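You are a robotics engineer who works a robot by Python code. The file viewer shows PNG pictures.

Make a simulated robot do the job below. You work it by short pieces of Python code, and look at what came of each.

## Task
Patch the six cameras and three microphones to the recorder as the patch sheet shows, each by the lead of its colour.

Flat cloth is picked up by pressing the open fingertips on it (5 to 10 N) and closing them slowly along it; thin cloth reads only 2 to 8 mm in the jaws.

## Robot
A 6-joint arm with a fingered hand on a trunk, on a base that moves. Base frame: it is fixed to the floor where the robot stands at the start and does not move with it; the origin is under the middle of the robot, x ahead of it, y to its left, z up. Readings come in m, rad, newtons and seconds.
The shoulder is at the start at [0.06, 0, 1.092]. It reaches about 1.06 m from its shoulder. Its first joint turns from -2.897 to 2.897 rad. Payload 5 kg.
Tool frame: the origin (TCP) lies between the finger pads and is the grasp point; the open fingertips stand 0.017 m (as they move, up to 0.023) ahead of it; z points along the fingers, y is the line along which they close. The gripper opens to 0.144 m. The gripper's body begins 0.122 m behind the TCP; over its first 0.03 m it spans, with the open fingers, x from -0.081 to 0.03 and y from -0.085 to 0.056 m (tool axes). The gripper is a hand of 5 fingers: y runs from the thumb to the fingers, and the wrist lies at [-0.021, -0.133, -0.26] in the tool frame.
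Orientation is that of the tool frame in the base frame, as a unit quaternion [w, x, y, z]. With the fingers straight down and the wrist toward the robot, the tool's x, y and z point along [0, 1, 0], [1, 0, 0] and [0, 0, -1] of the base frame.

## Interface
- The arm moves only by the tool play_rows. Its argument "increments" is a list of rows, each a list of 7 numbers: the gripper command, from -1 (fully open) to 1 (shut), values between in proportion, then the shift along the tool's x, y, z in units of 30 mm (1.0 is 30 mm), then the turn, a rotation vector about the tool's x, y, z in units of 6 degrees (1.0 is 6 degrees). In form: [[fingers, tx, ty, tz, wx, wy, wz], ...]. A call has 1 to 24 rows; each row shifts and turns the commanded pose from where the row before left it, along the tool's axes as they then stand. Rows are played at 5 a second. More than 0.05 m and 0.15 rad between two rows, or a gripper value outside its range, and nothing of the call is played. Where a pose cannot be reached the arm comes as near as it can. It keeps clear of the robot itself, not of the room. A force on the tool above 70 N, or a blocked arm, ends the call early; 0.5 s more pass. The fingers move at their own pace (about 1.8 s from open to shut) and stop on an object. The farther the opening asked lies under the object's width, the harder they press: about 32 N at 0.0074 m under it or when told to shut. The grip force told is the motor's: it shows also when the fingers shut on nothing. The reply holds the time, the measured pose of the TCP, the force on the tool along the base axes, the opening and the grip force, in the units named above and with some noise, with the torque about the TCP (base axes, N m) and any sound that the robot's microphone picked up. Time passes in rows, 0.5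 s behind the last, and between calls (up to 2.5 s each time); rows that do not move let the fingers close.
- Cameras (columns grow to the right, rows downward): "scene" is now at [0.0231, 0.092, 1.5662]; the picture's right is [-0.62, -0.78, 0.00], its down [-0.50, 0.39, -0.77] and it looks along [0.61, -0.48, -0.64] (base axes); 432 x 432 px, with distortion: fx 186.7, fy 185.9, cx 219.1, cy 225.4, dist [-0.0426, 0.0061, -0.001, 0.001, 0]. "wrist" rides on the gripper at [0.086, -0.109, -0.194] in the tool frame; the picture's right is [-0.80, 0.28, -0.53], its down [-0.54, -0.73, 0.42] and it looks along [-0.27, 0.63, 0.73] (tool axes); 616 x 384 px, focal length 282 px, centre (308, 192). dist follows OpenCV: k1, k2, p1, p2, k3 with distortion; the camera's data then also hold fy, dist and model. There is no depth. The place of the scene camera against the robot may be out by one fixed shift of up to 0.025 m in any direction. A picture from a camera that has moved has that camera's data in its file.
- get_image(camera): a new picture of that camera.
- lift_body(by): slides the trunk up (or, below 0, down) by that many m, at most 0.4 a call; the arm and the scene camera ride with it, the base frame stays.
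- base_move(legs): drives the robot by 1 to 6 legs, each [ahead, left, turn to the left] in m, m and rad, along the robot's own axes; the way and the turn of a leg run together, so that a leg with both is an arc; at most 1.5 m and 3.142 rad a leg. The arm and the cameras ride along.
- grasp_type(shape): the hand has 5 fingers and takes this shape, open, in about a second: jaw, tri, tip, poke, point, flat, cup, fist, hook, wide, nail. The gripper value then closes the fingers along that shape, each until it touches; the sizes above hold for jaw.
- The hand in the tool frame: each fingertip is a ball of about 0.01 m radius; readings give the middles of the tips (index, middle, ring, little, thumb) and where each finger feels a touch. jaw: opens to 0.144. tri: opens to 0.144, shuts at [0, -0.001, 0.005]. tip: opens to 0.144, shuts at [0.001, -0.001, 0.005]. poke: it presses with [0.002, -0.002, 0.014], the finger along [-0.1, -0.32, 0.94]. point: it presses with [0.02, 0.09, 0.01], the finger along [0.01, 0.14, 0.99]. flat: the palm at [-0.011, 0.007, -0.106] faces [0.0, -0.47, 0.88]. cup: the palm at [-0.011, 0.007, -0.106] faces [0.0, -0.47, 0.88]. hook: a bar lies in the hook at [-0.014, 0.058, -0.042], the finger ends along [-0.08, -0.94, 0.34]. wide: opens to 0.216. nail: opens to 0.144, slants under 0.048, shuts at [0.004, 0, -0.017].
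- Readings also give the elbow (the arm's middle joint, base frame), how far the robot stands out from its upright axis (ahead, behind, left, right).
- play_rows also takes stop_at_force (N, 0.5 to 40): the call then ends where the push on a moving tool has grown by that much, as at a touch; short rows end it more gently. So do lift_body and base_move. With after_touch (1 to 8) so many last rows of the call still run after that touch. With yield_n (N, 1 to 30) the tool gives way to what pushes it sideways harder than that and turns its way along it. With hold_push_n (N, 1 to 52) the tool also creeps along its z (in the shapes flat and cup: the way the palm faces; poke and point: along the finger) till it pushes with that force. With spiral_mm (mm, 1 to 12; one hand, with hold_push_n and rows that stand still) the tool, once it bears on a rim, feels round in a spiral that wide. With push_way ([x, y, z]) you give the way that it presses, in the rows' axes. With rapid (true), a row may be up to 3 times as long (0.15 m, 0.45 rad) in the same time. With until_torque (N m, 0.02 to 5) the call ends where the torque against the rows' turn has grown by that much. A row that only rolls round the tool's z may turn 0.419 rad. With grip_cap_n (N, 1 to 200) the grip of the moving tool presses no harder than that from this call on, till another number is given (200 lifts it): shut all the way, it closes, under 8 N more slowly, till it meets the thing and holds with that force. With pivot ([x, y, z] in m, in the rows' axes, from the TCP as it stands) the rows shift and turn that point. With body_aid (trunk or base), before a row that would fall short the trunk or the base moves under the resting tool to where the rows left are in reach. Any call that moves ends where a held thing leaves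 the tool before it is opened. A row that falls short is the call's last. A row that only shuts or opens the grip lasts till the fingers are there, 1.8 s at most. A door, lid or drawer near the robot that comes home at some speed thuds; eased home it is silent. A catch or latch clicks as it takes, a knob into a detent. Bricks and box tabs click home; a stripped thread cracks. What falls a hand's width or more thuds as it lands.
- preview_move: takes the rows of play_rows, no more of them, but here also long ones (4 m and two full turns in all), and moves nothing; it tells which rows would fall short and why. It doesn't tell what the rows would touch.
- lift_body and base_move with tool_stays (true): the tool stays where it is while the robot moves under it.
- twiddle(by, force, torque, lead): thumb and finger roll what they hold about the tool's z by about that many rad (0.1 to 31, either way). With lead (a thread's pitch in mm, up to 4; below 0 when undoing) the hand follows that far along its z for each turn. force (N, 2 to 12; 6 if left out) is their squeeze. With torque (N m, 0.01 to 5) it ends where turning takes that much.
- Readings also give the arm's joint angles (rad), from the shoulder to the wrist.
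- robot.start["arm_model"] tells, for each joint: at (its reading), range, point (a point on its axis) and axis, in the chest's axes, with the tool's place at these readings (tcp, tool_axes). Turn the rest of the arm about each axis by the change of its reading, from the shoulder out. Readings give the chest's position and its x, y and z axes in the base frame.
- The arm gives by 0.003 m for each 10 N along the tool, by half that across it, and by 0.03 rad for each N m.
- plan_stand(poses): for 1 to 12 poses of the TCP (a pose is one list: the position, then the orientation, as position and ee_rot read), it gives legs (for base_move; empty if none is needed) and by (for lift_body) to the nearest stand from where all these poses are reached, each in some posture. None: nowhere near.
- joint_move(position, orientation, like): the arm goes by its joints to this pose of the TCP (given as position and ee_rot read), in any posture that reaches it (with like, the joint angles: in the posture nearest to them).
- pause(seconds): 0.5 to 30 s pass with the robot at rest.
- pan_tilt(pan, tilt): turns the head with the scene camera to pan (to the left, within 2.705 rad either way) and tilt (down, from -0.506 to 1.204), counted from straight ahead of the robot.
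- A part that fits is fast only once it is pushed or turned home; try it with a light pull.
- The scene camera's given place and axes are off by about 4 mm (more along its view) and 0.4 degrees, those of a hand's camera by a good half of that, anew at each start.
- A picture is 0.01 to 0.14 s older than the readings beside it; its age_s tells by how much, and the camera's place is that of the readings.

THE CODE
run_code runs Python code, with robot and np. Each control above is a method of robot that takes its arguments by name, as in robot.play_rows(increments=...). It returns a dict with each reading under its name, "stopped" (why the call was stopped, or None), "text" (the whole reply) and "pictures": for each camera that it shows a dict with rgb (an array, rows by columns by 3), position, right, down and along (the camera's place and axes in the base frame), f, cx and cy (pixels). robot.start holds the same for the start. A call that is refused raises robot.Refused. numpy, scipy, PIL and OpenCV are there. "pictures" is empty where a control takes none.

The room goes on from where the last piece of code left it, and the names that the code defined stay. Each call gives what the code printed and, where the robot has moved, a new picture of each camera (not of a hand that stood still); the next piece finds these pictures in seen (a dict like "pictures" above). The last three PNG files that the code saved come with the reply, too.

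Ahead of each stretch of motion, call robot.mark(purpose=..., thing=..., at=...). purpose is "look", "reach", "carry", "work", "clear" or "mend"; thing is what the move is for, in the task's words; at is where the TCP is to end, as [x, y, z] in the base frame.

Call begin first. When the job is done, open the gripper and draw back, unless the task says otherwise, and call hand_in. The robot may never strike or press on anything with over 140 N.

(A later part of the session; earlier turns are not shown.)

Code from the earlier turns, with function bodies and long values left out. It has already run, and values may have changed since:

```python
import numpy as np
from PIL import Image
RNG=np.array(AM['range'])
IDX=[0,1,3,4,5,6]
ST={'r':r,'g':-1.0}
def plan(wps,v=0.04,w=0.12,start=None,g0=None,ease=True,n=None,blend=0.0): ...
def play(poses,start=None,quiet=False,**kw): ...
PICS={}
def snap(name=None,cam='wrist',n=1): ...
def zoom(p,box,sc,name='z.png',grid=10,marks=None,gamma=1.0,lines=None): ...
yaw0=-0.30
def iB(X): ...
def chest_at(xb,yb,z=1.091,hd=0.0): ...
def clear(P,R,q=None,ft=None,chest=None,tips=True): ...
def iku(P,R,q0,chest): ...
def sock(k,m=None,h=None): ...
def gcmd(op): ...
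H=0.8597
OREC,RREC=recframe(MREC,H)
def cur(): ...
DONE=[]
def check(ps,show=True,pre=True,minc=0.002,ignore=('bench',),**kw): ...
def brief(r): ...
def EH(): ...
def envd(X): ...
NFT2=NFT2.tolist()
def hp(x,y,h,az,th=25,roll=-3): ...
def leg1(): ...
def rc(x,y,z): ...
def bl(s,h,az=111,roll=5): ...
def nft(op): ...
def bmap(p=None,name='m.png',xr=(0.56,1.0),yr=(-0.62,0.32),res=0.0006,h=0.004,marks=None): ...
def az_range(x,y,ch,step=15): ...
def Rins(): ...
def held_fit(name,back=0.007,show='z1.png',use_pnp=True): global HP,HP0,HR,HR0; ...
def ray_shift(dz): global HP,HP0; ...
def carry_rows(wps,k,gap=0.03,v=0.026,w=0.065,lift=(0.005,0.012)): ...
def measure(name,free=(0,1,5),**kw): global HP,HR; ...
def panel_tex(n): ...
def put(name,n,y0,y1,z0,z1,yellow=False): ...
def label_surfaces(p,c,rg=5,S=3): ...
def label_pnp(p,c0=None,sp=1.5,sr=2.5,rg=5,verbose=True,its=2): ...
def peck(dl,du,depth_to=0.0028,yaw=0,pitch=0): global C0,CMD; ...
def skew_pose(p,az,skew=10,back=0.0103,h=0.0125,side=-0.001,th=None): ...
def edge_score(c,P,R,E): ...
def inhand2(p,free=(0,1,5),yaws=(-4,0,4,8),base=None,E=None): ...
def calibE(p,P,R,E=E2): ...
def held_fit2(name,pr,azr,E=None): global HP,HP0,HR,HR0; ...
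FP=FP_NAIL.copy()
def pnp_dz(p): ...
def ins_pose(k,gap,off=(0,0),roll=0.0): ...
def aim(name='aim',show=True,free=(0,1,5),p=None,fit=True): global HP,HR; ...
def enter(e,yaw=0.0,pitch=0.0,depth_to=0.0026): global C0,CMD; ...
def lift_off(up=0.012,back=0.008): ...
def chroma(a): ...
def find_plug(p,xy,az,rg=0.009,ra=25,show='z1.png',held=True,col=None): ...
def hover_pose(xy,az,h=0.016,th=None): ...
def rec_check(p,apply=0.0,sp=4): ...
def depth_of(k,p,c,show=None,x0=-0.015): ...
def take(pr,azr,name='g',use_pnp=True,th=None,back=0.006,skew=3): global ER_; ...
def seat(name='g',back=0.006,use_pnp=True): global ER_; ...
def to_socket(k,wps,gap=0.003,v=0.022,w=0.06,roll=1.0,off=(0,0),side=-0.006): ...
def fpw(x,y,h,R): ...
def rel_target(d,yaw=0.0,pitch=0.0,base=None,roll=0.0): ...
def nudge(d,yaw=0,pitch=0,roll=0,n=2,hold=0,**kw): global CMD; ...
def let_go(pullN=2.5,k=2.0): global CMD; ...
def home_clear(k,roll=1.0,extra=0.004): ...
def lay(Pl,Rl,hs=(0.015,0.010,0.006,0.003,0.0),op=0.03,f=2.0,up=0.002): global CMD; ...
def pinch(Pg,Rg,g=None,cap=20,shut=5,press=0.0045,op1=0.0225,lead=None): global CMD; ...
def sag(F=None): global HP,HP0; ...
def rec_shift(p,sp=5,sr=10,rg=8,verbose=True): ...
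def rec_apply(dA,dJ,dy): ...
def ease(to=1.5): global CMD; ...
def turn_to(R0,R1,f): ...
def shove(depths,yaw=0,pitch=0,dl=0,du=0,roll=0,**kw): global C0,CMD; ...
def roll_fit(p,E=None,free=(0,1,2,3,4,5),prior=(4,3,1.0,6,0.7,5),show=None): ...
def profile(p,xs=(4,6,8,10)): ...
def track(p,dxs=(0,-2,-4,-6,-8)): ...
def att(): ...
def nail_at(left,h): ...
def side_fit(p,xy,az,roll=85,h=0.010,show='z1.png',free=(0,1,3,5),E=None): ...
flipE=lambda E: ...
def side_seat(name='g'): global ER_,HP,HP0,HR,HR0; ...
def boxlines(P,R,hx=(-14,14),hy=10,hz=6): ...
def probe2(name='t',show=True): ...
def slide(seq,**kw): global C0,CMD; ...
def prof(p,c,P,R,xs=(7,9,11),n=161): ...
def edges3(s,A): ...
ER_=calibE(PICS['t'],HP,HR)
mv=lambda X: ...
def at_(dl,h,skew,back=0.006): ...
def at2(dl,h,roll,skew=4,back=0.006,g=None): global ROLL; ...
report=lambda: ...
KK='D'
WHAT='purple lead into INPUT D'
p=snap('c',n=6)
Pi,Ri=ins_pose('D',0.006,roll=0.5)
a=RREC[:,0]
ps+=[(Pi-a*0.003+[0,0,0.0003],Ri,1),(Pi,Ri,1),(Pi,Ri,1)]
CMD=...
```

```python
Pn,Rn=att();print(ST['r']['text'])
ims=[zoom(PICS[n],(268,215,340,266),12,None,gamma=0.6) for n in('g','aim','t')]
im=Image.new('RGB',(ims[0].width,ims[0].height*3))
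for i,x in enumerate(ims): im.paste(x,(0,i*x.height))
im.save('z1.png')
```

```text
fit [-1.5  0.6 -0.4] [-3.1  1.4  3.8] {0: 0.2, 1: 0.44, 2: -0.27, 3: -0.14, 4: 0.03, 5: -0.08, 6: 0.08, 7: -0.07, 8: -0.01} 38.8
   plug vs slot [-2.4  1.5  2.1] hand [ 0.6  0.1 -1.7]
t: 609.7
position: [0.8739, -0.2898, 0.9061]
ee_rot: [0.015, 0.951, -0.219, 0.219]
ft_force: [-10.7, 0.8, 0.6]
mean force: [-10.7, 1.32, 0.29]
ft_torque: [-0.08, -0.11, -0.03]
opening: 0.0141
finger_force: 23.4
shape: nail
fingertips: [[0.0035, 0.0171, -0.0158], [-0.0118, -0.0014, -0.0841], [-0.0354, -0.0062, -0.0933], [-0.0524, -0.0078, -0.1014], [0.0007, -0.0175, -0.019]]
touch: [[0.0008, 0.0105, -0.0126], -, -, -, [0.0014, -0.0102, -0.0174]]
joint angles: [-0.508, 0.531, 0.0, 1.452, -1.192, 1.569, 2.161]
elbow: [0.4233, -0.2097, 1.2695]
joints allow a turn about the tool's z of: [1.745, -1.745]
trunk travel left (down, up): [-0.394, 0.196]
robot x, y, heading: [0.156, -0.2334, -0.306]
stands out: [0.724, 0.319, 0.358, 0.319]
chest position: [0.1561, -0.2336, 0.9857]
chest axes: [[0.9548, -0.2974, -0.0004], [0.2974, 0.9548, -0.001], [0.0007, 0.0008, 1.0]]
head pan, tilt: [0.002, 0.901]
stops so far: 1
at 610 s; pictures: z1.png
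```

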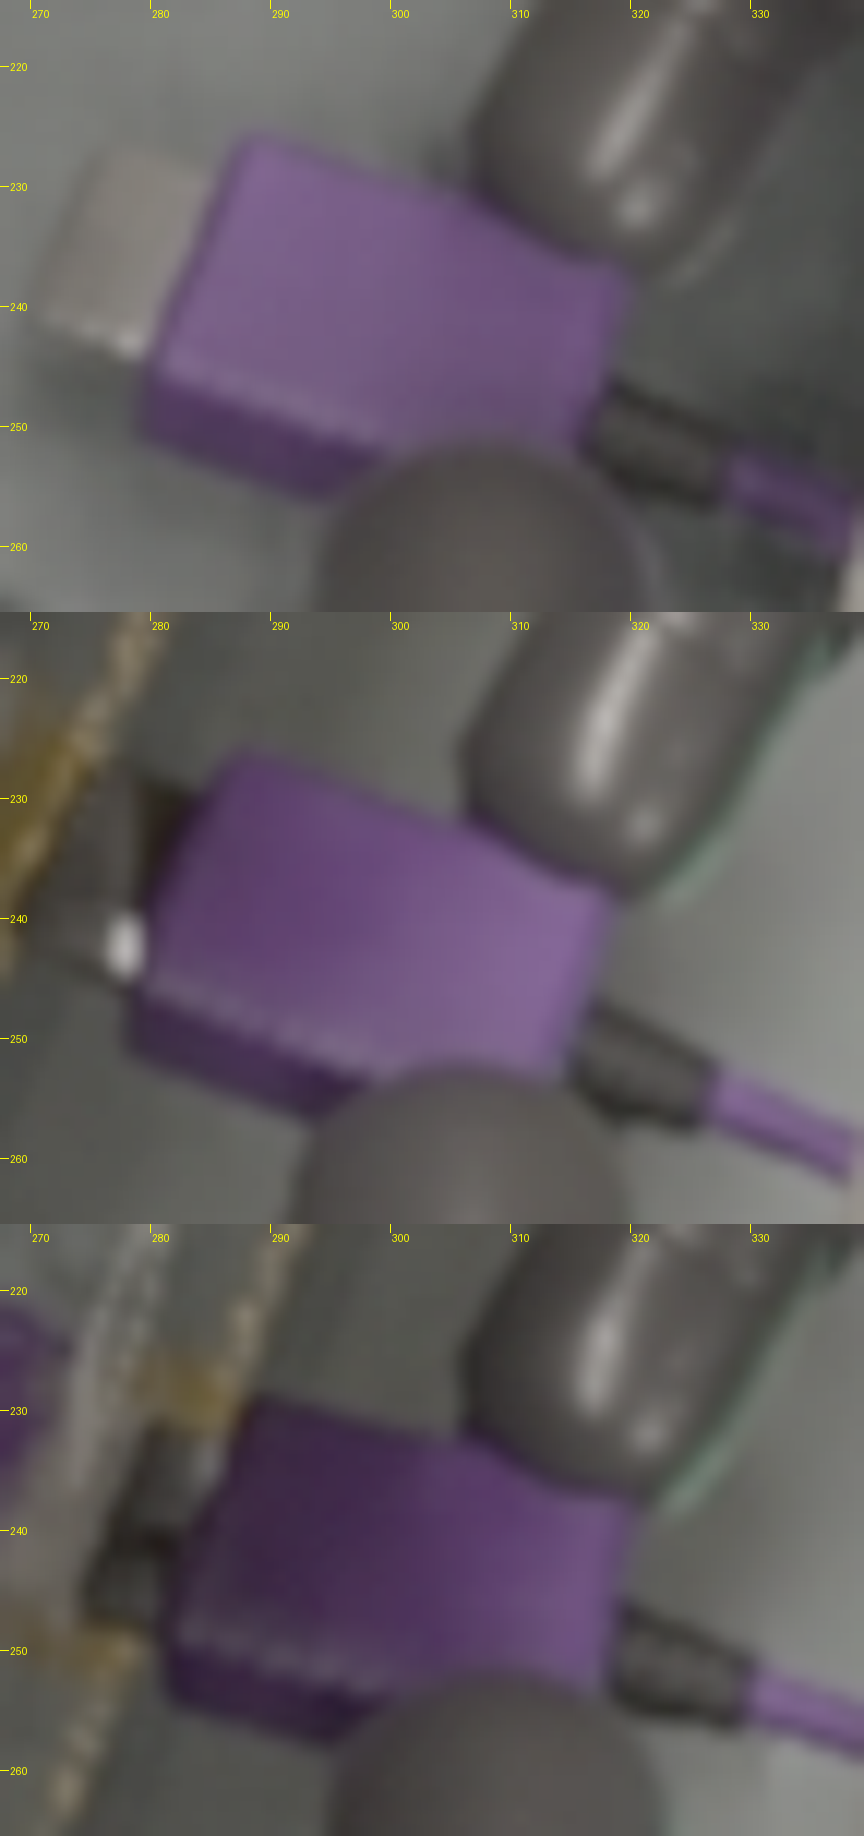

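```python
o=slide([(8.0,-0.3,-0.2,-0.6,0,1.0),(8.0,-0.7,-0.4,-1.3,0,2.0),(8.5,-1.0,-0.6,-2,0,3.0),(9,-1.0,-0.6,-2,0,3.0),(9,-1.0,-0.6,-2,0,3.0),(9,-1.0,-0.6,-2,0,3.0)]);Pn,Rn=att()
```

```text
F [-9.3 -1.5  1.5] tip [3.2 0.8 1. ] yaw 2.3 FP [-28.8  -1.9   8.3] read [-28.3  -1.8   7.9] | slip [-2.4  0.4 -0. ] 6.9 (35) thumb x 0.0007 T [-0.16 -0.13  0.01] [] 
   grip 23.1 0.0142 [0.0035, 0.0171, -0.0158] [0.0007, -0.0175, -0.019]
  fit [-1.9  1.1  0. ] [-3.9  0.3  5.6] {0: 0.3, 1: 0.15, 2: -0.31, 3: -0.1, 4: 0.55, 5: -0.11, 6: 0.03, 7: -0.12, 8: 0.13} 37.6
   plug vs slot [-0.5  0.3  2.2] hand [ 3.4  0.1 -3.5]
at 611 s; pictures: scene, wrist, z1.png
```

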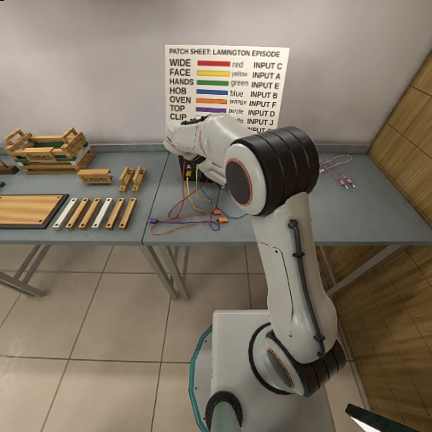

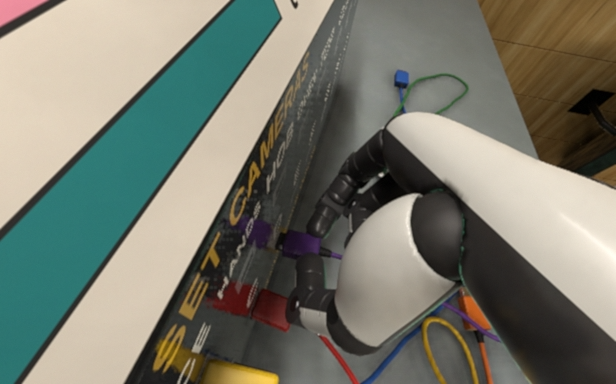

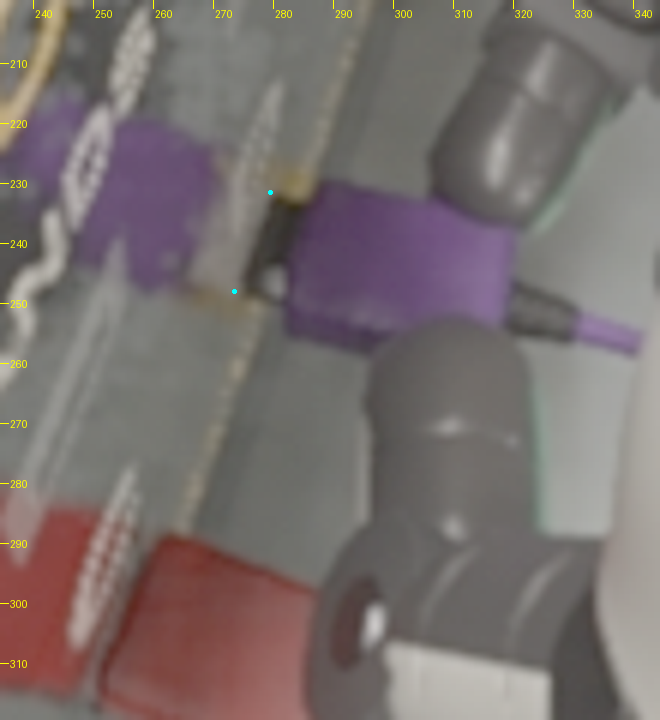

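```python
def moments(r=None,depth=0.002,F0=(0.1,0.3,-0.3)):
    r=r or ST['r'];F=RREC.T@np.array(r.get('mean force',r['ft_force']))-F0;T=RREC.T@np.array(r['ft_torque']);rr=RREC.T@(sock(KK)+RREC[:,0]*depth-np.array(r['position']))
    M=T-np.cross(rr,F);print('   moments at the slot',np.round(M,3));return M
o=slide([(9,0,0.1,0,0,-1.2),(9,0,0.2,0,0,-2.5),(9,0,0.3,0,0,-3.7),(9.3,0,0.3,0,0,-4.6),(9.6,0,0.3,0,0,-4.6),(9.6,0,0.3,0,0,-4.6),(9.6,0,0.3,0,0,-4.6)]);moments();Pn,Rn=att()
```

```text
F [-11.1  -1.8   1.6] tip [4.2 1.4 2.1] yaw 1.4 FP [-28.1   0.    9.3] read [-27.9  -0.2   9.2] | slip [-2.1  0.  -0. ] 6.2 (35) thumb x 0.0019 T [ 0.06 -0.1   0.01] [] 
   grip 23.4 0.015 [0.0047, 0.0162, -0.0172] [0.0019, -0.0179, -0.0172]
   moments at the slot [0.042 0.029 0.056]
  fit [-1.5  0.7 -0. ] [-2.7 -0.   4.9] {0: 0.13, 1: 0.69, 2: -0.23, 3: -0.09, 4: -0.1, 5: -0.07, 6: 0.1, 7: -0.07, 8: 0.27} 38.1
   plug vs slot [-3.3 -0.4  1.2] hand [-0.6 -0.5 -3.6]
at 613 s; pictures: scene, wrist, z1.png
```

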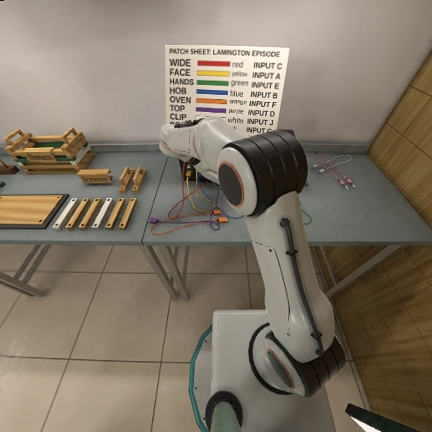

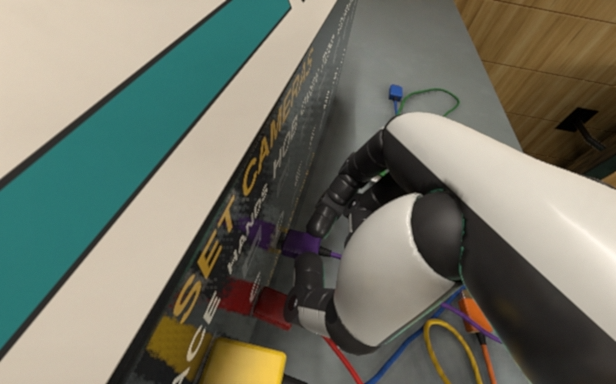

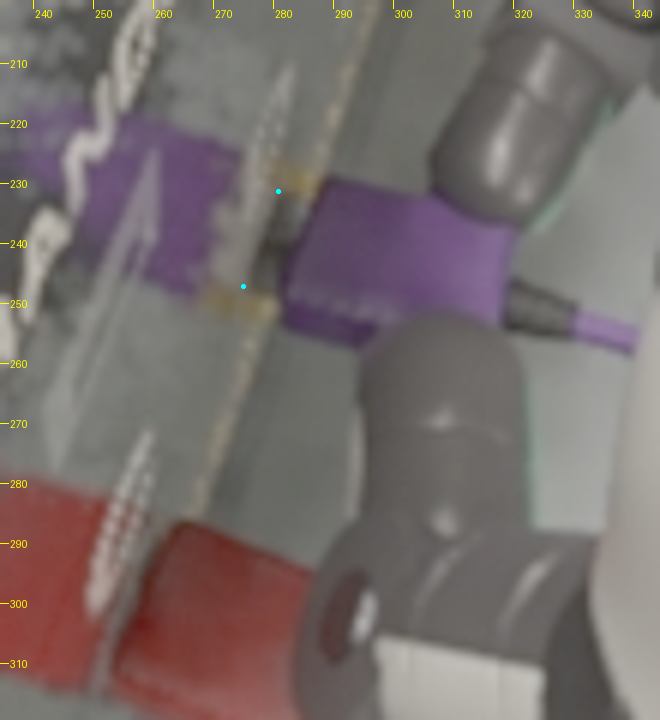

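```python
o=slide([(10,-0.6,0.2,0,0,0),(10.6,-1.2,0.5,-0.3,0,-0.3),(11.2,-1.0,0.3,-0.5,0,0.2),(11.8,-0.8,0.3,-0.5,0,0),(11.8,-0.8,0.3,-0.5,0,0),(11.8,-0.8,0.3,-0.5,0,0)],grip_cap_n=25);moments(depth=0.003);Pn,Rn=att()
```

```text
F [-11.6   0.8   2. ] tip [4.6 1.3 2.3] yaw 1.5 FP [-27.8  -0.2   9.7] read [-27.1  -0.5   9.4] | slip [-2.1  0.2 -0. ] 6.7 (34) thumb x 0.0019 T [ 0.05 -0.18  0.05] [] 
   grip 24.9 0.0149 [0.0047, 0.0162, -0.0172] [0.0019, -0.0179, -0.0172]
   moments at the slot [ 0.049 -0.033  0.025]
  fit [-1.5  1.   0.1] [-2.2 -0.1  5.6] {0: 0.13, 1: 0.76, 2: -0.22, 3: -0.08, 4: -0.15, 5: -0.03, 6: 0.08, 7: -0.12, 8: 0.32} 35.4
   plug vs slot [-3.3 -0.3  1.5] hand [-1.  -0.3 -4.1]
at 614 s; pictures: scene, wrist, z1.png
```

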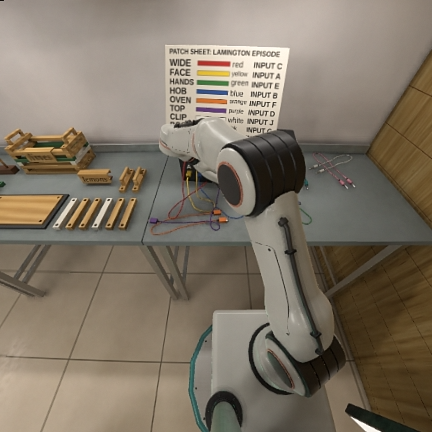

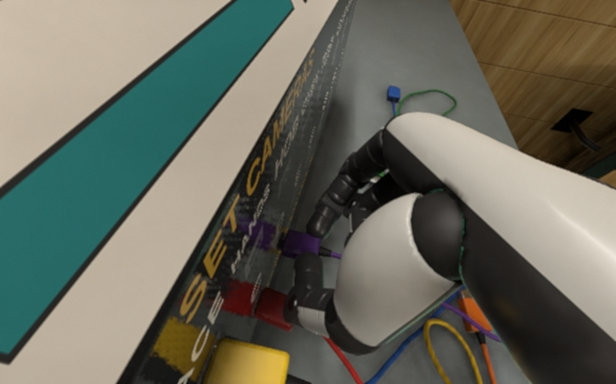

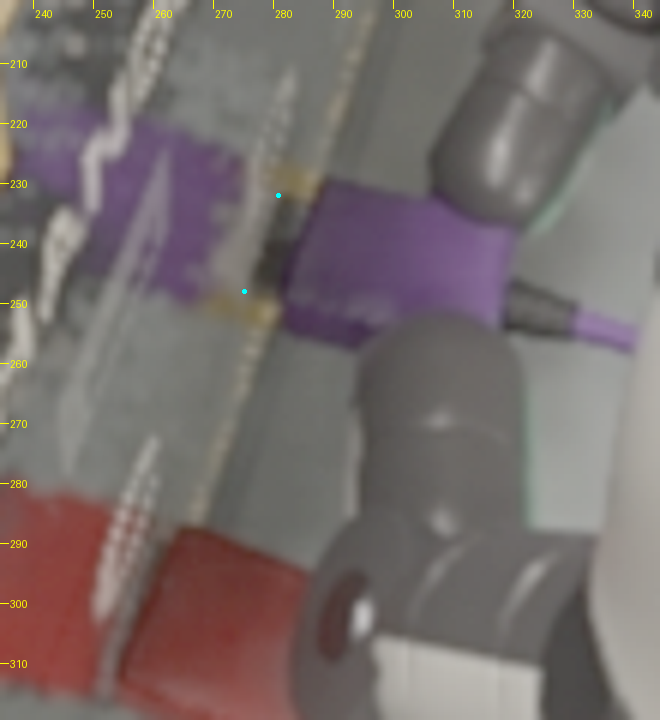

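```python
o=slide([(12.3,0.1,-0.2,0.2,0,0.5),(13,0.3,-0.5,0.4,0,1.0),(13.7,0.3,-0.7,0.4,0,0.9),(14.3,0.3,-0.8,0.4,0,0.8),(14.3,0.3,-0.8,0.4,0,0.8),(14.3,0.3,-0.8,0.4,0,0.8)]);moments(depth=0.003);Pn,Rn=att()
```

```text
F [-17.5  -0.9   2.2] tip [5.  1.  1.6] yaw 1.3 FP [-26.6  -0.3   8.9] read [-26.4  -0.8   8.1] | slip [-2.8 -0.   0. ] 6.3 (36) thumb x 0.0019 T [-0.03 -0.24 -0.02] [] 
   grip 24.8 0.0148 [0.0047, 0.0162, -0.0172] [0.0019, -0.0179, -0.0172]
   moments at the slot [-0.047 -0.006  0.005]
  fit [-2.2  0.2 -1. ] [-3.1  2.4  4. ] {0: 0.25, 1: 0.18, 2: -0.18, 3: -0.23, 4: 0.13, 5: -0.1, 6: 0.08, 7: -0.13, 8: -0.03} 39.9
   plug vs slot [-3.   2.3  0.1] hand [ 0.  -0.3 -3.9]
at 615 s; pictures: scene, wrist, z1.png
```

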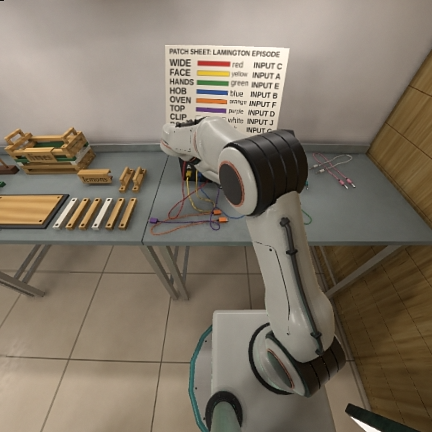

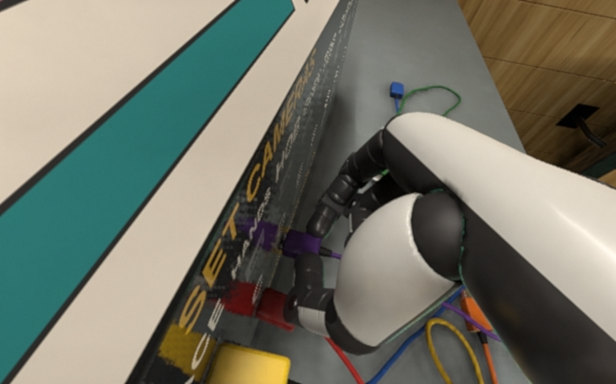

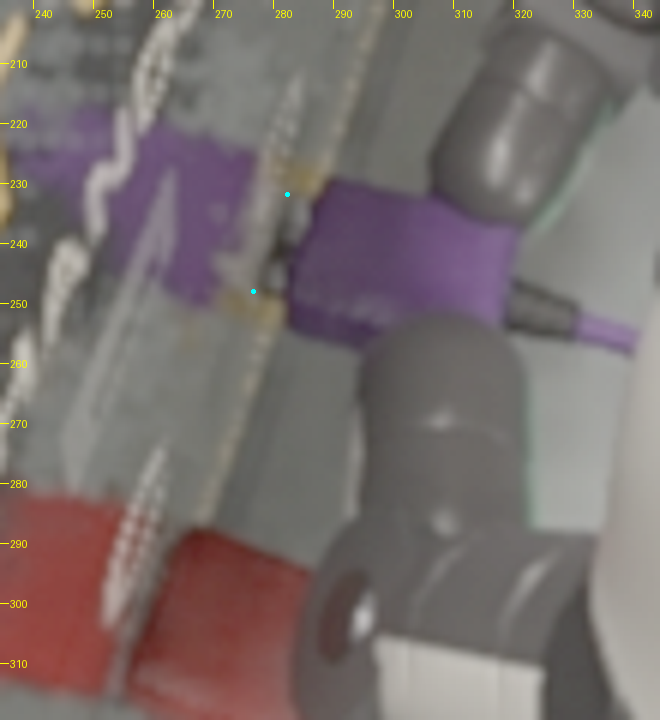

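```python
o=slide([(14.1,-0.2,0,0,0,-0.5),(14.1,-0.3,-0.4,-0.4,0,-1.0),(14.1,-0.1,-0.9,-0.8,0,-0.5),(14.1,0.0,-0.9,-0.8,0,0.1),(14.1,-0.2,-0.6,-0.8,0,-0.5),(14.1,-0.2,-0.6,-0.8,0,-0.5),(14.1,-0.2,-0.6,-0.8,0,-0.5)]);moments(depth=0.003);Pn,Rn=att()
```

```text
F [-12.7  -0.4   3.4] tip [7.2 0.7 1. ] yaw 0.0 FP [-24.9   0.2   8.2] read [-24.   -0.3   7.5] | slip [-2.3 -0.3  0. ] 5.3 (32) thumb x 0.0035 T [ 0.01 -0.19  0.06] [] 
   grip 25.4 0.0149 [0.0047, 0.0162, -0.0172] [0.0035, -0.0173, -0.0185]
   moments at the slot [0.004 0.01  0.074]
  fit [-1.8  0.1 -0.7] [-2.7  1.4  3.6] {0: 0.34, 1: -0.08, 2: -0.25, 3: -0.1, 4: 0.3, 5: -0.1, 6: 0.05, 7: -0.07, 8: -0.01} 35.0
   plug vs slot [-3.   1.1 -0.6] hand [-0.3 -0.4 -4.2]
at 617 s; pictures: scene, wrist, z1.png
```

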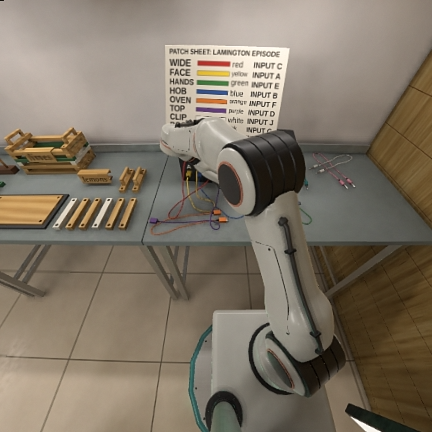

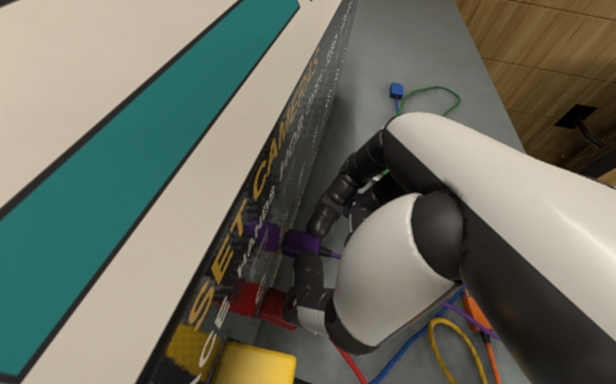

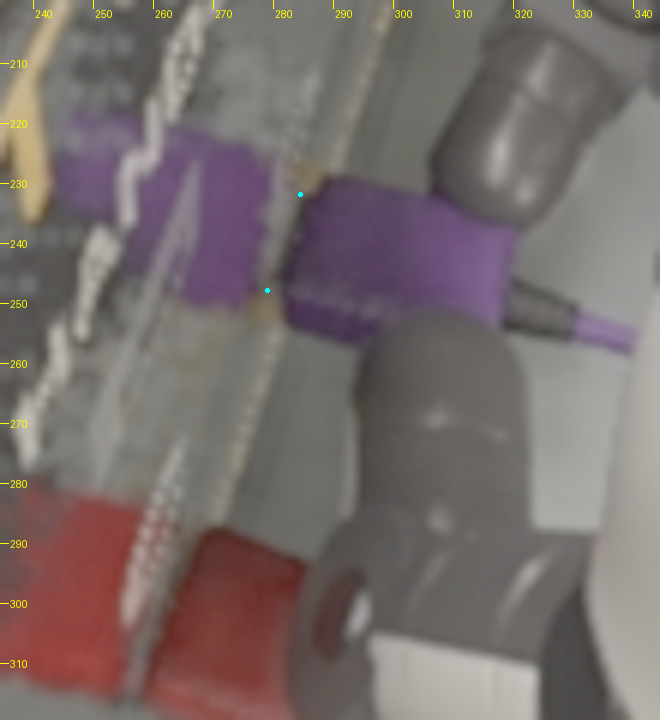

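```python
o=slide([(15,0,0.1,0.2,0,0.4),(15.8,0,0.2,0.4,0,-0.4),(16.4,0,0.2,0.5,0,0.3),(16.4,0,0.2,0.5,0,0),(16.4,0,0.2,0.5,0,0),(16.4,0,0.2,0.5,0,0)]);moments(depth=0.004)
```

```text
F [-14.7  -0.6   1.9] tip [8.9 0.4 1. ] yaw -0.0 FP [-23.3   0.    8.3] read [-22.9  -0.4   7. ] | slip [-2.3 -0.3 -0. ] 5.3 (31) thumb x 0.0035 T [ 0.03 -0.21  0.01] ['heard: snap'] 
   grip 25.2 0.0149 [0.0047, 0.0162, -0.0172] [0.0035, -0.0173, -0.0185]
   moments at the slot [ 0.018 -0.025  0.006]
at 618 s; pictures: scene, wrist, z1.png
```

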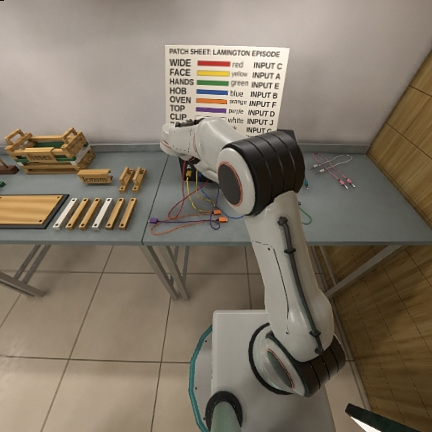

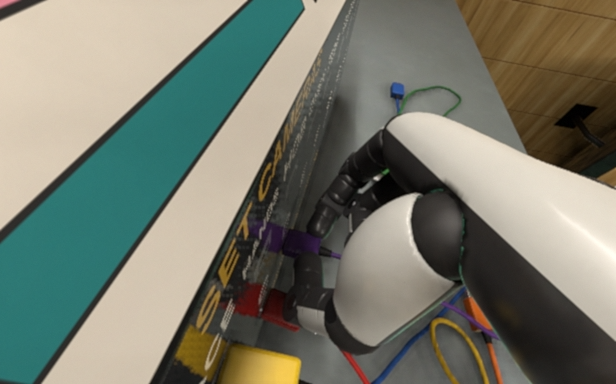

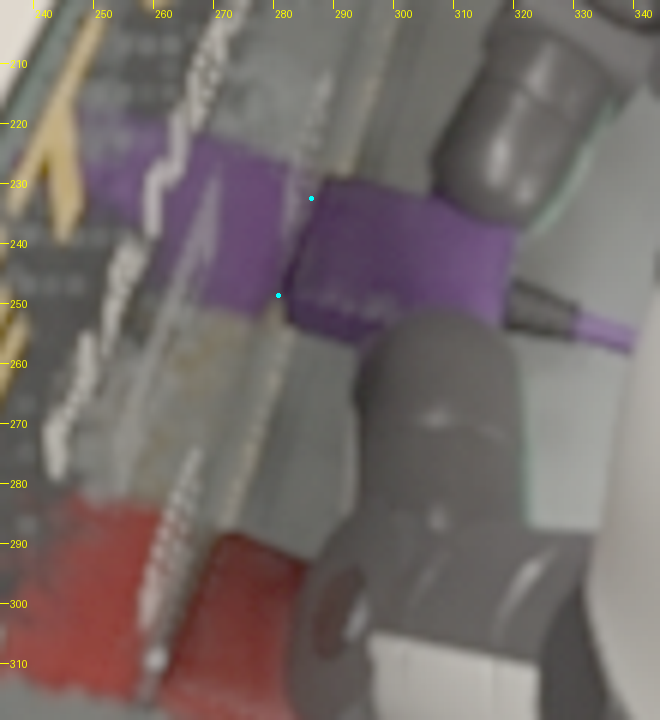

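```python
let_go();DONE.append('D')
for z in (0.985,0.9,0.82):
  for bx,by in ((0.218,-0.178),(0.25,-0.3),(0.22,-0.05)):
    ch=chest_at(bx,by,z,yaw0);q=np.array(ST['r']['joint angles']);out=[];mm=9
    for az in range(0,91,5):
        P,R=hp(0.825,-0.12,0.04,az,25,3);q,e=iku(P,R,q,ch);mm=min(mm,np.minimum(q[IDX]-RNG[IDX,0],RNG[IDX,1]-q[IDX]).min())
        if az%15==0: out.append(np.round(q[IDX][3:],2).tolist())
    print(z,(bx,by),out,round(mm,2),{k:round(v,3) for k,v in clear(P,R,q,ft=NFT2,chest=ch).items() if v<0.05})
print(RNG[IDX])
```

```text
pull [1.  3.1 2.3] []
0.985 (0.218, -0.178) [[-1.2, 1.21, 2.3], [-1.2, 0.95, 2.21], [-1.16, 0.68, 2.06], [-0.96, 0.39, 1.74], [-0.11, 0.22, 0.71], [0.71, 0.37, -0.45], [0.79, 0.63, -0.9]] 0.3 {'bench': 0.028, 'rec': 0.035}
0.985 (0.25, -0.3) [[-1.18, 1.42, 2.36], [-1.2, 1.18, 2.29], [-1.2, 0.92, 2.2], [-1.15, 0.64, 2.03], [-0.92, 0.36, 1.68], [0.05, 0.22, 0.52], [0.75, 0.4, -0.53]] 0.29 {'bench': 0.028, 'rec': 0.035}
0.985 (0.22, -0.05) [[-1.2, 0.98, 2.22], [-1.17, 0.71, 2.08], [-1.0, 0.42, 1.79], [-0.26, 0.22, 0.88], [0.68, 0.34, -0.37], [0.79, 0.6, -0.86], [0.71, 0.86, -1.15]] 0.3 {'bench': 0.028, 'rec': 0.035}
0.9 (0.218, -0.178) [[-1.18, 1.38, 2.07], [-1.11, 1.12, 1.94], [-0.98, 0.85, 1.73], [-0.69, 0.6, 1.33], [-0.15, 0.48, 0.61], [0.35, 0.58, -0.16], [0.52, 0.79, -0.67]] 0.41 {'bench': 0.028, 'rec': 0.035}
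0.9 (0.25, -0.3) [[-1.21, 1.61, 2.15], [-1.17, 1.35, 2.06], [-1.1, 1.09, 1.92], [-0.96, 0.82, 1.69], [-0.64, 0.58, 1.26], [-0.07, 0.48, 0.51], [0.38, 0.6, -0.24]] 0.4 {'bench': 0.028, 'rec': 0.035}
0.9 (0.22, -0.05) [[-1.12, 1.15, 1.96], [-1.0, 0.88, 1.76], [-0.74, 0.62, 1.39], [-0.22, 0.48, 0.7], [0.31, 0.56, -0.09], [0.51, 0.77, -0.63], [0.52, 1.01, -0.98]] 0.41 {'bench': 0.028, 'rec': 0.035}
0.82 (0.218, -0.178) [[-1.2, 1.56, 1.86], [-1.09, 1.29, 1.72], [-0.91, 1.03, 1.49], [-0.62, 0.81, 1.11], [-0.2, 0.72, 0.54], [0.16, 0.79, -0.07], [0.34, 0.98, -0.55]] 0.56 {'bench': 0.028, 'rec': 0.035}
0.82 (0.25, -0.3) [[-1.27, 1.79, 1.94], [-1.19, 1.53, 1.85], [-1.07, 1.26, 1.7], [-0.89, 1.0, 1.46], [-0.58, 0.79, 1.05], [-0.15, 0.72, 0.46], [0.19, 0.81, -0.14]] 0.55 {'bench': 0.028, 'rec': 0.035}
0.82 (0.22, -0.05) [[-1.1, 1.32, 1.74], [-0.94, 1.06, 1.53], [-0.66, 0.83, 1.16], [-0.25, 0.72, 0.61], [0.13, 0.78, -0.01], [0.33, 0.95, -0.5], [0.37, 1.18, -0.87]] 0.56 {'bench': 0.028, 'rec': 0.035}
[[-2.86234  2.86234]
 [-1.46608  2.05949]
 [ 0.03491  2.56563]
 [-2.86234  2.86234]
 [-2.86234  2.86234]
 [-3.00197  3.00197]]
at 619 s; pictures: scene, wrist
```

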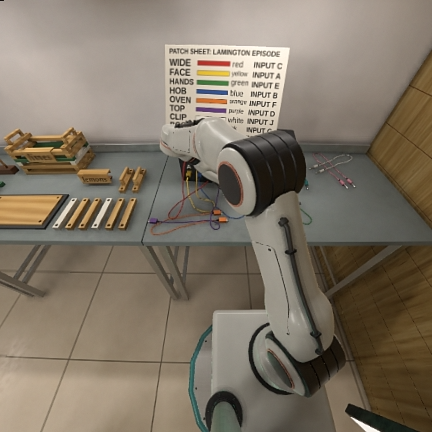

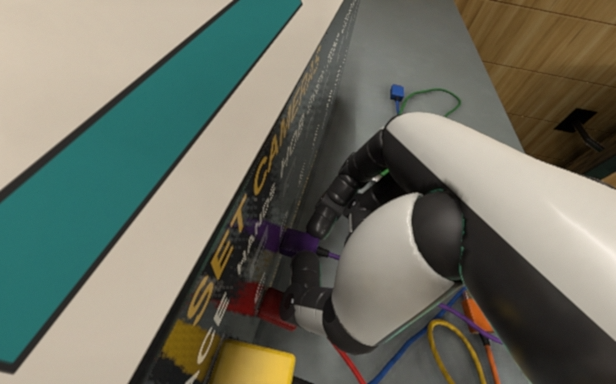

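```python
ps=lift_off();g26=gcmd(0.028)
ps+=plan([(*hp(0.875,-0.045,0.095,0,25,2),g26),(*hp(0.83,-0.10,0.18,15,25,3),g26)],v=0.026,w=0.1,start=ps[-1][:2],g0=ps[-1][2],blend=1.0)
if check(ps,minc=0.004):
    robot.mark(purpose='clear',thing='purple plug in INPUT D',at=ps[-1][0].tolist())
    r=play(ps,start=CMD,grip_cap_n=20);CMD=ps[-1][:2]
    robot.mark(purpose='reach',thing='green lead: near plug',at=(CMD[0]-[0,0,0.1]).tolist())
    r=robot.lift_body(by=-0.1);ST['r']=r;brief(r);CMD=cur();print(r['chest position'],iB(CMD[0]+CMD[1]@FP))
    p=snap('c',n=6);d=rec_shift(p);bmap(p,xr=(0.6,1.0),yr=(-0.5,0.2),res=0.0006)
```

```text
12 rows; ikerr 0.0 max dq 0.11 end q [-0.39 -0.04  1.91 -1.1   1.27  1.8 ] {'bench': (0.05, 0), 'rec': (0.012, 1), 'sheet': (0.022, 0)}
t:623.6 | position:[0.7674, -0.3412, 1.0221] | ft_force:[-0.2, 0.4, 0.8] | ft_torque:[0.0, 0.0, 0.02] | opening:0.028 | finger_force:0.1 | joint angles:[-0.386, -0.037, 0.0, 1.906, -1.098, 1.264, 1.808] | stopped:  | []
t:625.4 | position:[0.7673, -0.3424, 0.9232] | ft_force:[0.4, 0.4, 0.4] | ft_torque:[-0.05, -0.02, 0.02] | opening:0.028 | finger_force:0.0 | joint angles:[-0.384, -0.037, 0.0, 1.902, -1.098, 1.265, 1.805] | stopped:  | []
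[0.1579, -0.2351, 0.8833] [ 0.83048729 -0.10091159  0.94026176]
labels HOB:0.89 OVEN:0.70 TOP:0.92 CLIP:0.99 BOOM:0.96 PAN:0.97 C:0.93 D:0.92 E:0.93 F:0.95 G:0.96 H:0.96 J:0.98 CAM:0.83 MIC:0.91 REC:0.68 | shift [-1.3 -0.5  0.5] rot [ 1.1 -1.4  1.9]
{'A': [0.7, 0.5, -0.9], 'WIDE': [0.9, 0.5, -0.9], 'E': [0.8, 0.5, -0.8], 'J': [0.9, 0.5, -0.7]}
at 625 s; pictures: scene, wrist, m.png
```

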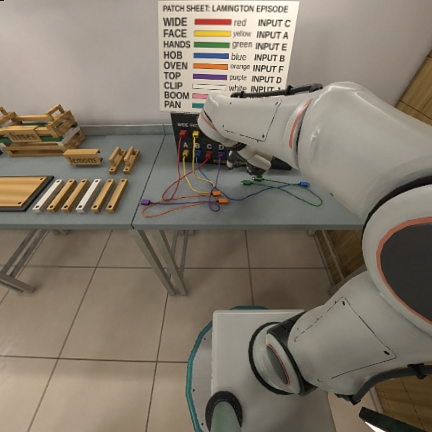

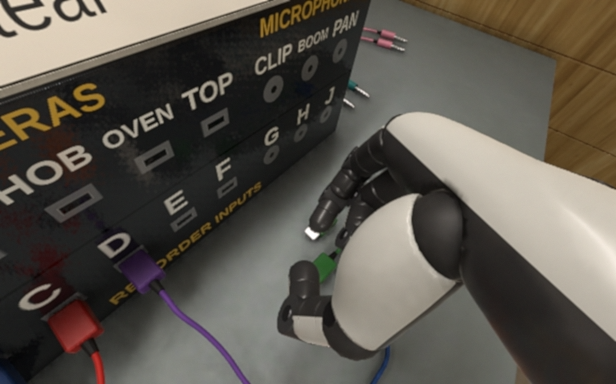

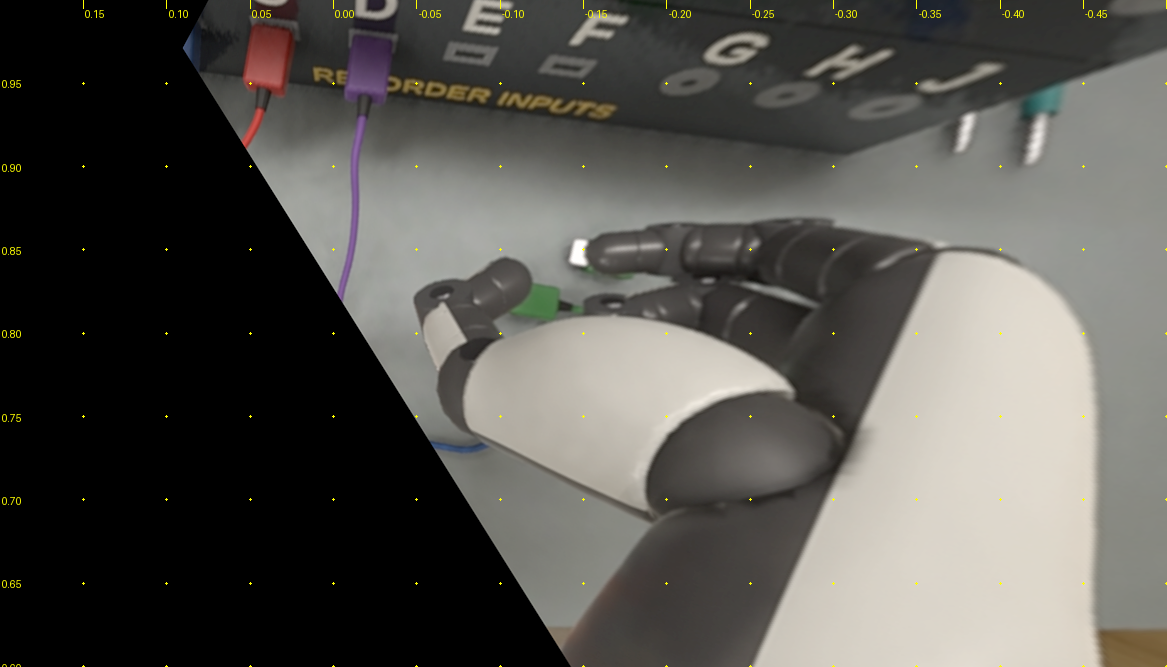

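```python
ROLL=np.radians(3);TH=np.radians(25);g23=gcmd(0.027)
Ph,Rh=hover_pose((0.820,-0.119),np.radians(81),h=0.02)
ps=plan([(*hp(0.824,-0.112,0.065,50,25,3),g23),(Ph+[0,0,0.008],turn_to(hp(0,0,0,50,25,3)[1],Rh,0.9),g23),(Ph,Rh,g23)],v=0.015,w=0.1,start=CMD,g0=g26,blend=1.0)
if check(ps,minc=0.01):
    robot.mark(purpose='reach',thing='green lead: near plug',at=Ph.tolist())
    r=play(ps,start=CMD);CMD=ps[-1][:2]
    p=snap('h',n=6);pl,al=find_plug(p,(0.820,-0.119),np.radians(81),rg=0.007,ra=15);print(np.round(iB(cur()[0]+cur()[1]@FP)-[0,0,H],4))
```

```text
14 rows; ikerr 0.0 max dq 0.29 end q [ 0.14 -0.06  2.04  0.46  0.73 -0.5 ] {'bench': (0.02, 13), 'rec': (0.04, 13)}
t:628.4 | position:[0.747, -0.3582, 0.8744] | ft_force:[0.5, -0.8, 0.9] | ft_torque:[0.0, -0.01, -0.03] | opening:0.028 | finger_force:0.1 | joint angles:[0.145, -0.058, 0.0, 2.047, 0.476, 0.726, -0.518] | stopped:  | []
coarse 0.87 [ 0.818 -0.12 ] 81
plug [ 0.8177 -0.1189  0.8657] 78.3 {0: -0.19, 1: 0.15, 2: -1.1, 3: 0.35, 4: 0.09, 5: -0.0}
[ 0.8192 -0.1255  0.0323]
at 628 s; pictures: scene, wrist, z1.png
```

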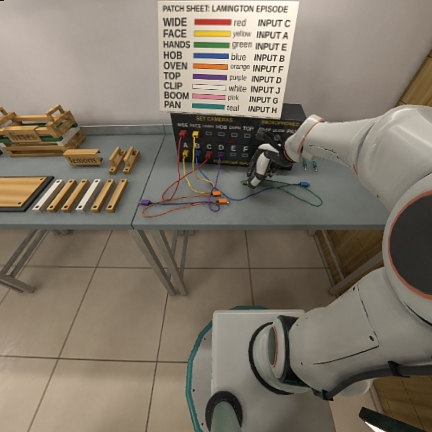

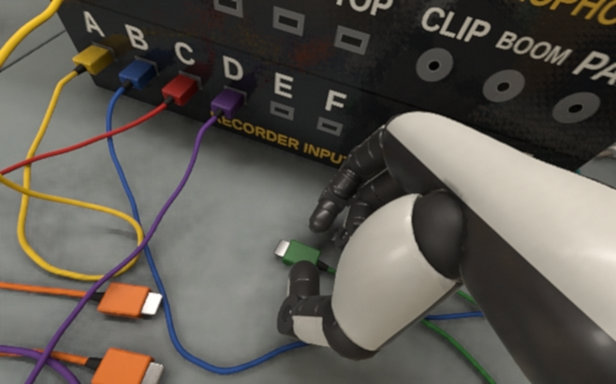

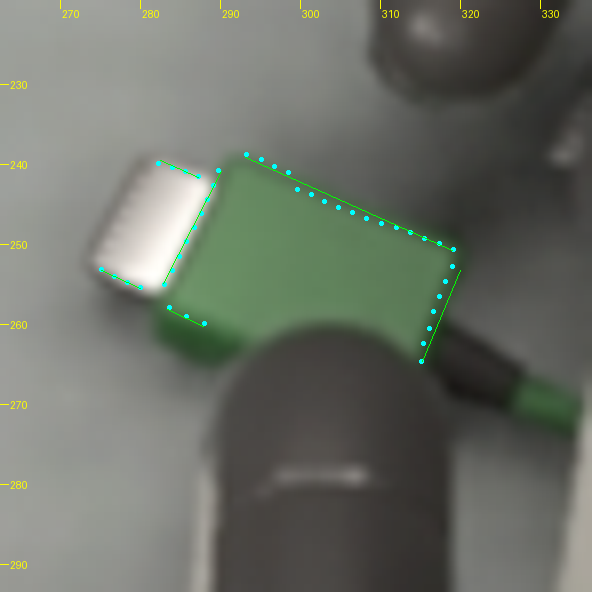

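```python
Pg,Rg=skew_pose(pl[:2],al,skew=5,back=0.0092)
robot.mark(purpose='reach',thing='green lead: near plug',at=Pg.tolist())
if pinch(Pg,Rg,g=g23,press=0.003,op1=0.0235):
    ease();seat('g',back=0.0098);zoom(PICS['g'],(260,210,340,275),9,'z1.png',gamma=0.7)
```

```text
down: F [-1.2, -0.1, 6.8] z 0.8544 [[-0.0037, 0.0238, -0.0091], None, None, None, [-0.0031, -0.0149, -0.0068]]
t:632.0 | position:[0.7447, -0.3616, 0.8539] | ft_force:[1.2, -0.9, 6.6] | mean force:[1.27, -0.79, 6.41] | ft_torque:[-0.09, -0.13, 0.03] | opening:0.0168 | finger_force:19.9 | joint angles:[0.148, -0.047, 0.0, 2.093, 0.543, 0.668, -0.559] | stopped:  | ['touch: [[-0.0001, 0.0143, -0.0123], -, -, -, [0.0019, -0.0095, -0.0163]]']
tool [0.0048, 0.0185, -0.0171] [0.0028, -0.0175, -0.0185]
eased to [0.92, -0.92, 3.6] 0.0159 20.1 [[0.0013, 0.0131, -0.0126], None, None, None, [0.0024, -0.0088, -0.0157]]
held [ 8.86 -0.25 -6.67] [-0.   0.   1.7] {0: -0.04, 1: 0.12, 2: -0.31, 3: 0.47, 4: -0.04, 5: -0.0, 6: -0.41} finger mid [ 0.5 -0.8  0.8]
pnp: plug too high by 1.03 tilt [-0.1 -0.3 91.5]
held now [ 8.9 -0.9 -7.4]
at 633 s; pictures: scene, wrist, z1.png
```

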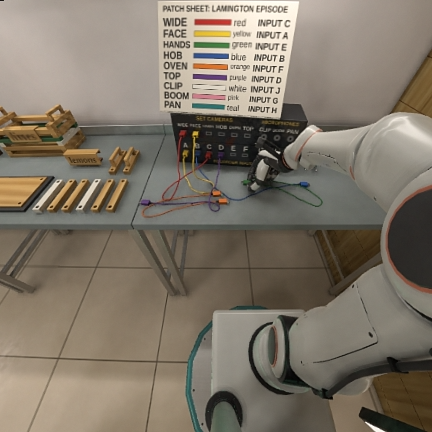

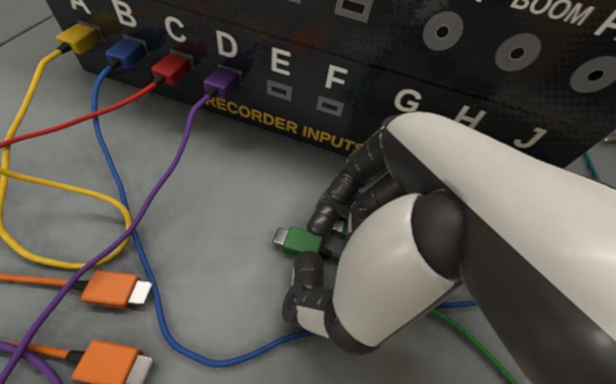

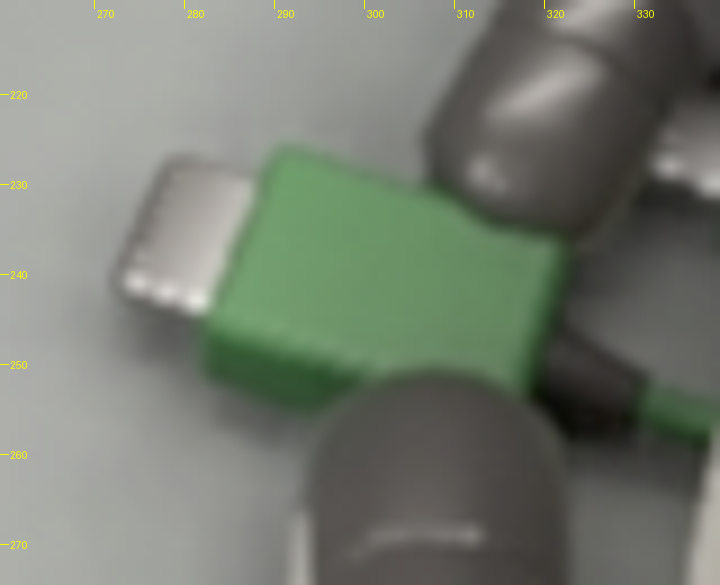

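```python
sag();KK='E';WHAT='green lead into INPUT E'
ps=to_socket('E',[(*hp(0.825,-0.105,0.065,45,25,3),),(*hp(0.845,-0.08,0.07,5,25,3),)],gap=0.005,roll=-0.5,w=0.08,side=-0.005)
ps+=[ps[-1]]
home_clear('E')
if check(ps,minc=0.005):
    robot.mark(purpose='carry',thing=WHAT,at=ps[-1][0].tolist())
    r=play(ps,start=CMD);CMD=ps[-1][:2];e,ang=aim();F0=RREC.T@np.array(r['ft_force'])
```

```text
at home E {'rec': 0.008, 'sheet': 0.023} 4.578901133672588e-14
28 rows; ikerr 0.0 max dq 0.24 end q [-0.47  0.38  1.43 -1.26  1.73  1.94] {'bench': (0.006, 0), 'rec': (0.025, 26), 'sheet': (0.037, 27)}
t:639.2 | position:[0.8459, -0.3283, 0.9049] | ft_force:[0.9, -0.2, -0.2] | ft_torque:[0.03, 0.03, 0.01] | opening:0.0149 | finger_force:8.7 | joint angles:[-0.461, 0.377, 0.0, 1.44, -1.262, 1.717, 1.946] | stopped:  | ['touch: [[0.003, 0.0101, -0.015], -, -, -, [0.0025, -0.0093, -0.0183]]']
in hand [ 0.5  1.3 -0. ] [-0.  -1.4  1.4] {0: -0.1, 1: 0.25, 2: 0.23, 3: 0.36, 4: -0.52, 5: 0.09, 6: 0.14, 7: -0.35, 8: 0.04} score [31.6]
in hand [0.5 1.3 0. ] [-0.   0.   0.8] {0: -0.08, 1: 0.3, 2: 0.3, 3: 0.36, 4: -0.51, 5: 0.07, 6: 0.15, 7: -0.35, 8: -0.08} score [31.4, 31.4]
tip [-5.1  1.3 -0.8] ang [-0.8  0.   0.9] | by reading [-4.8  1.  -0.8] | by cmd [-4.5  1.6 -0. ] F [ 0.9  0.2 -0.2] op 0.0149 thumb x 0.0035
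at 639 s; pictures: scene, wrist, z2.png
```

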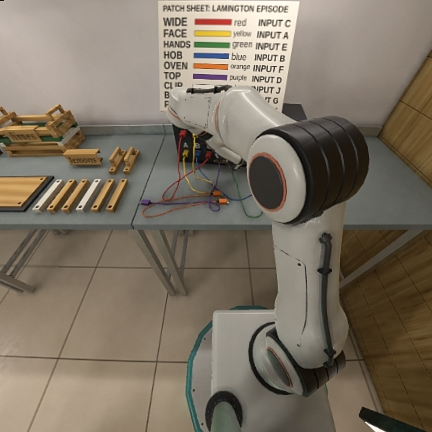

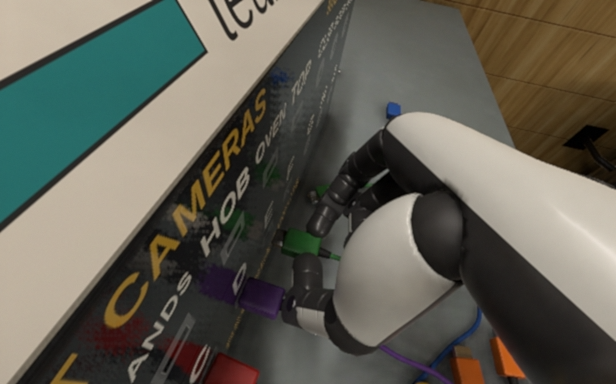

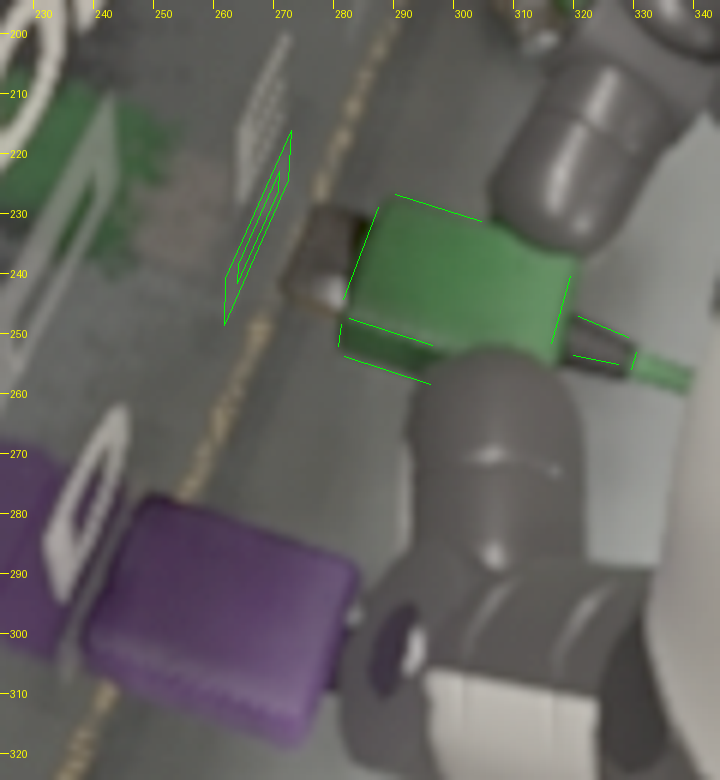

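```python
o=enter(np.array([-5.0,1.6,-0.9])*1e-3,yaw=np.radians(-2.0));moments(depth=0.001)
```

```text
F [-3.1 -0.8  1.1] tip [0.3 1.4 0.2] yaw -1.8 FP [-31.2   1.3   8.1] read [-31.8   1.1   7.7] | slip [-0.9  0.7 -0. ] -0.9 (27) thumb x 0.0022 T [ 0.05 -0.04  0.06] [] 
   moments at the slot [0.045 0.022 0.093]
at 641 s; pictures: scene, wrist, z1.png
```

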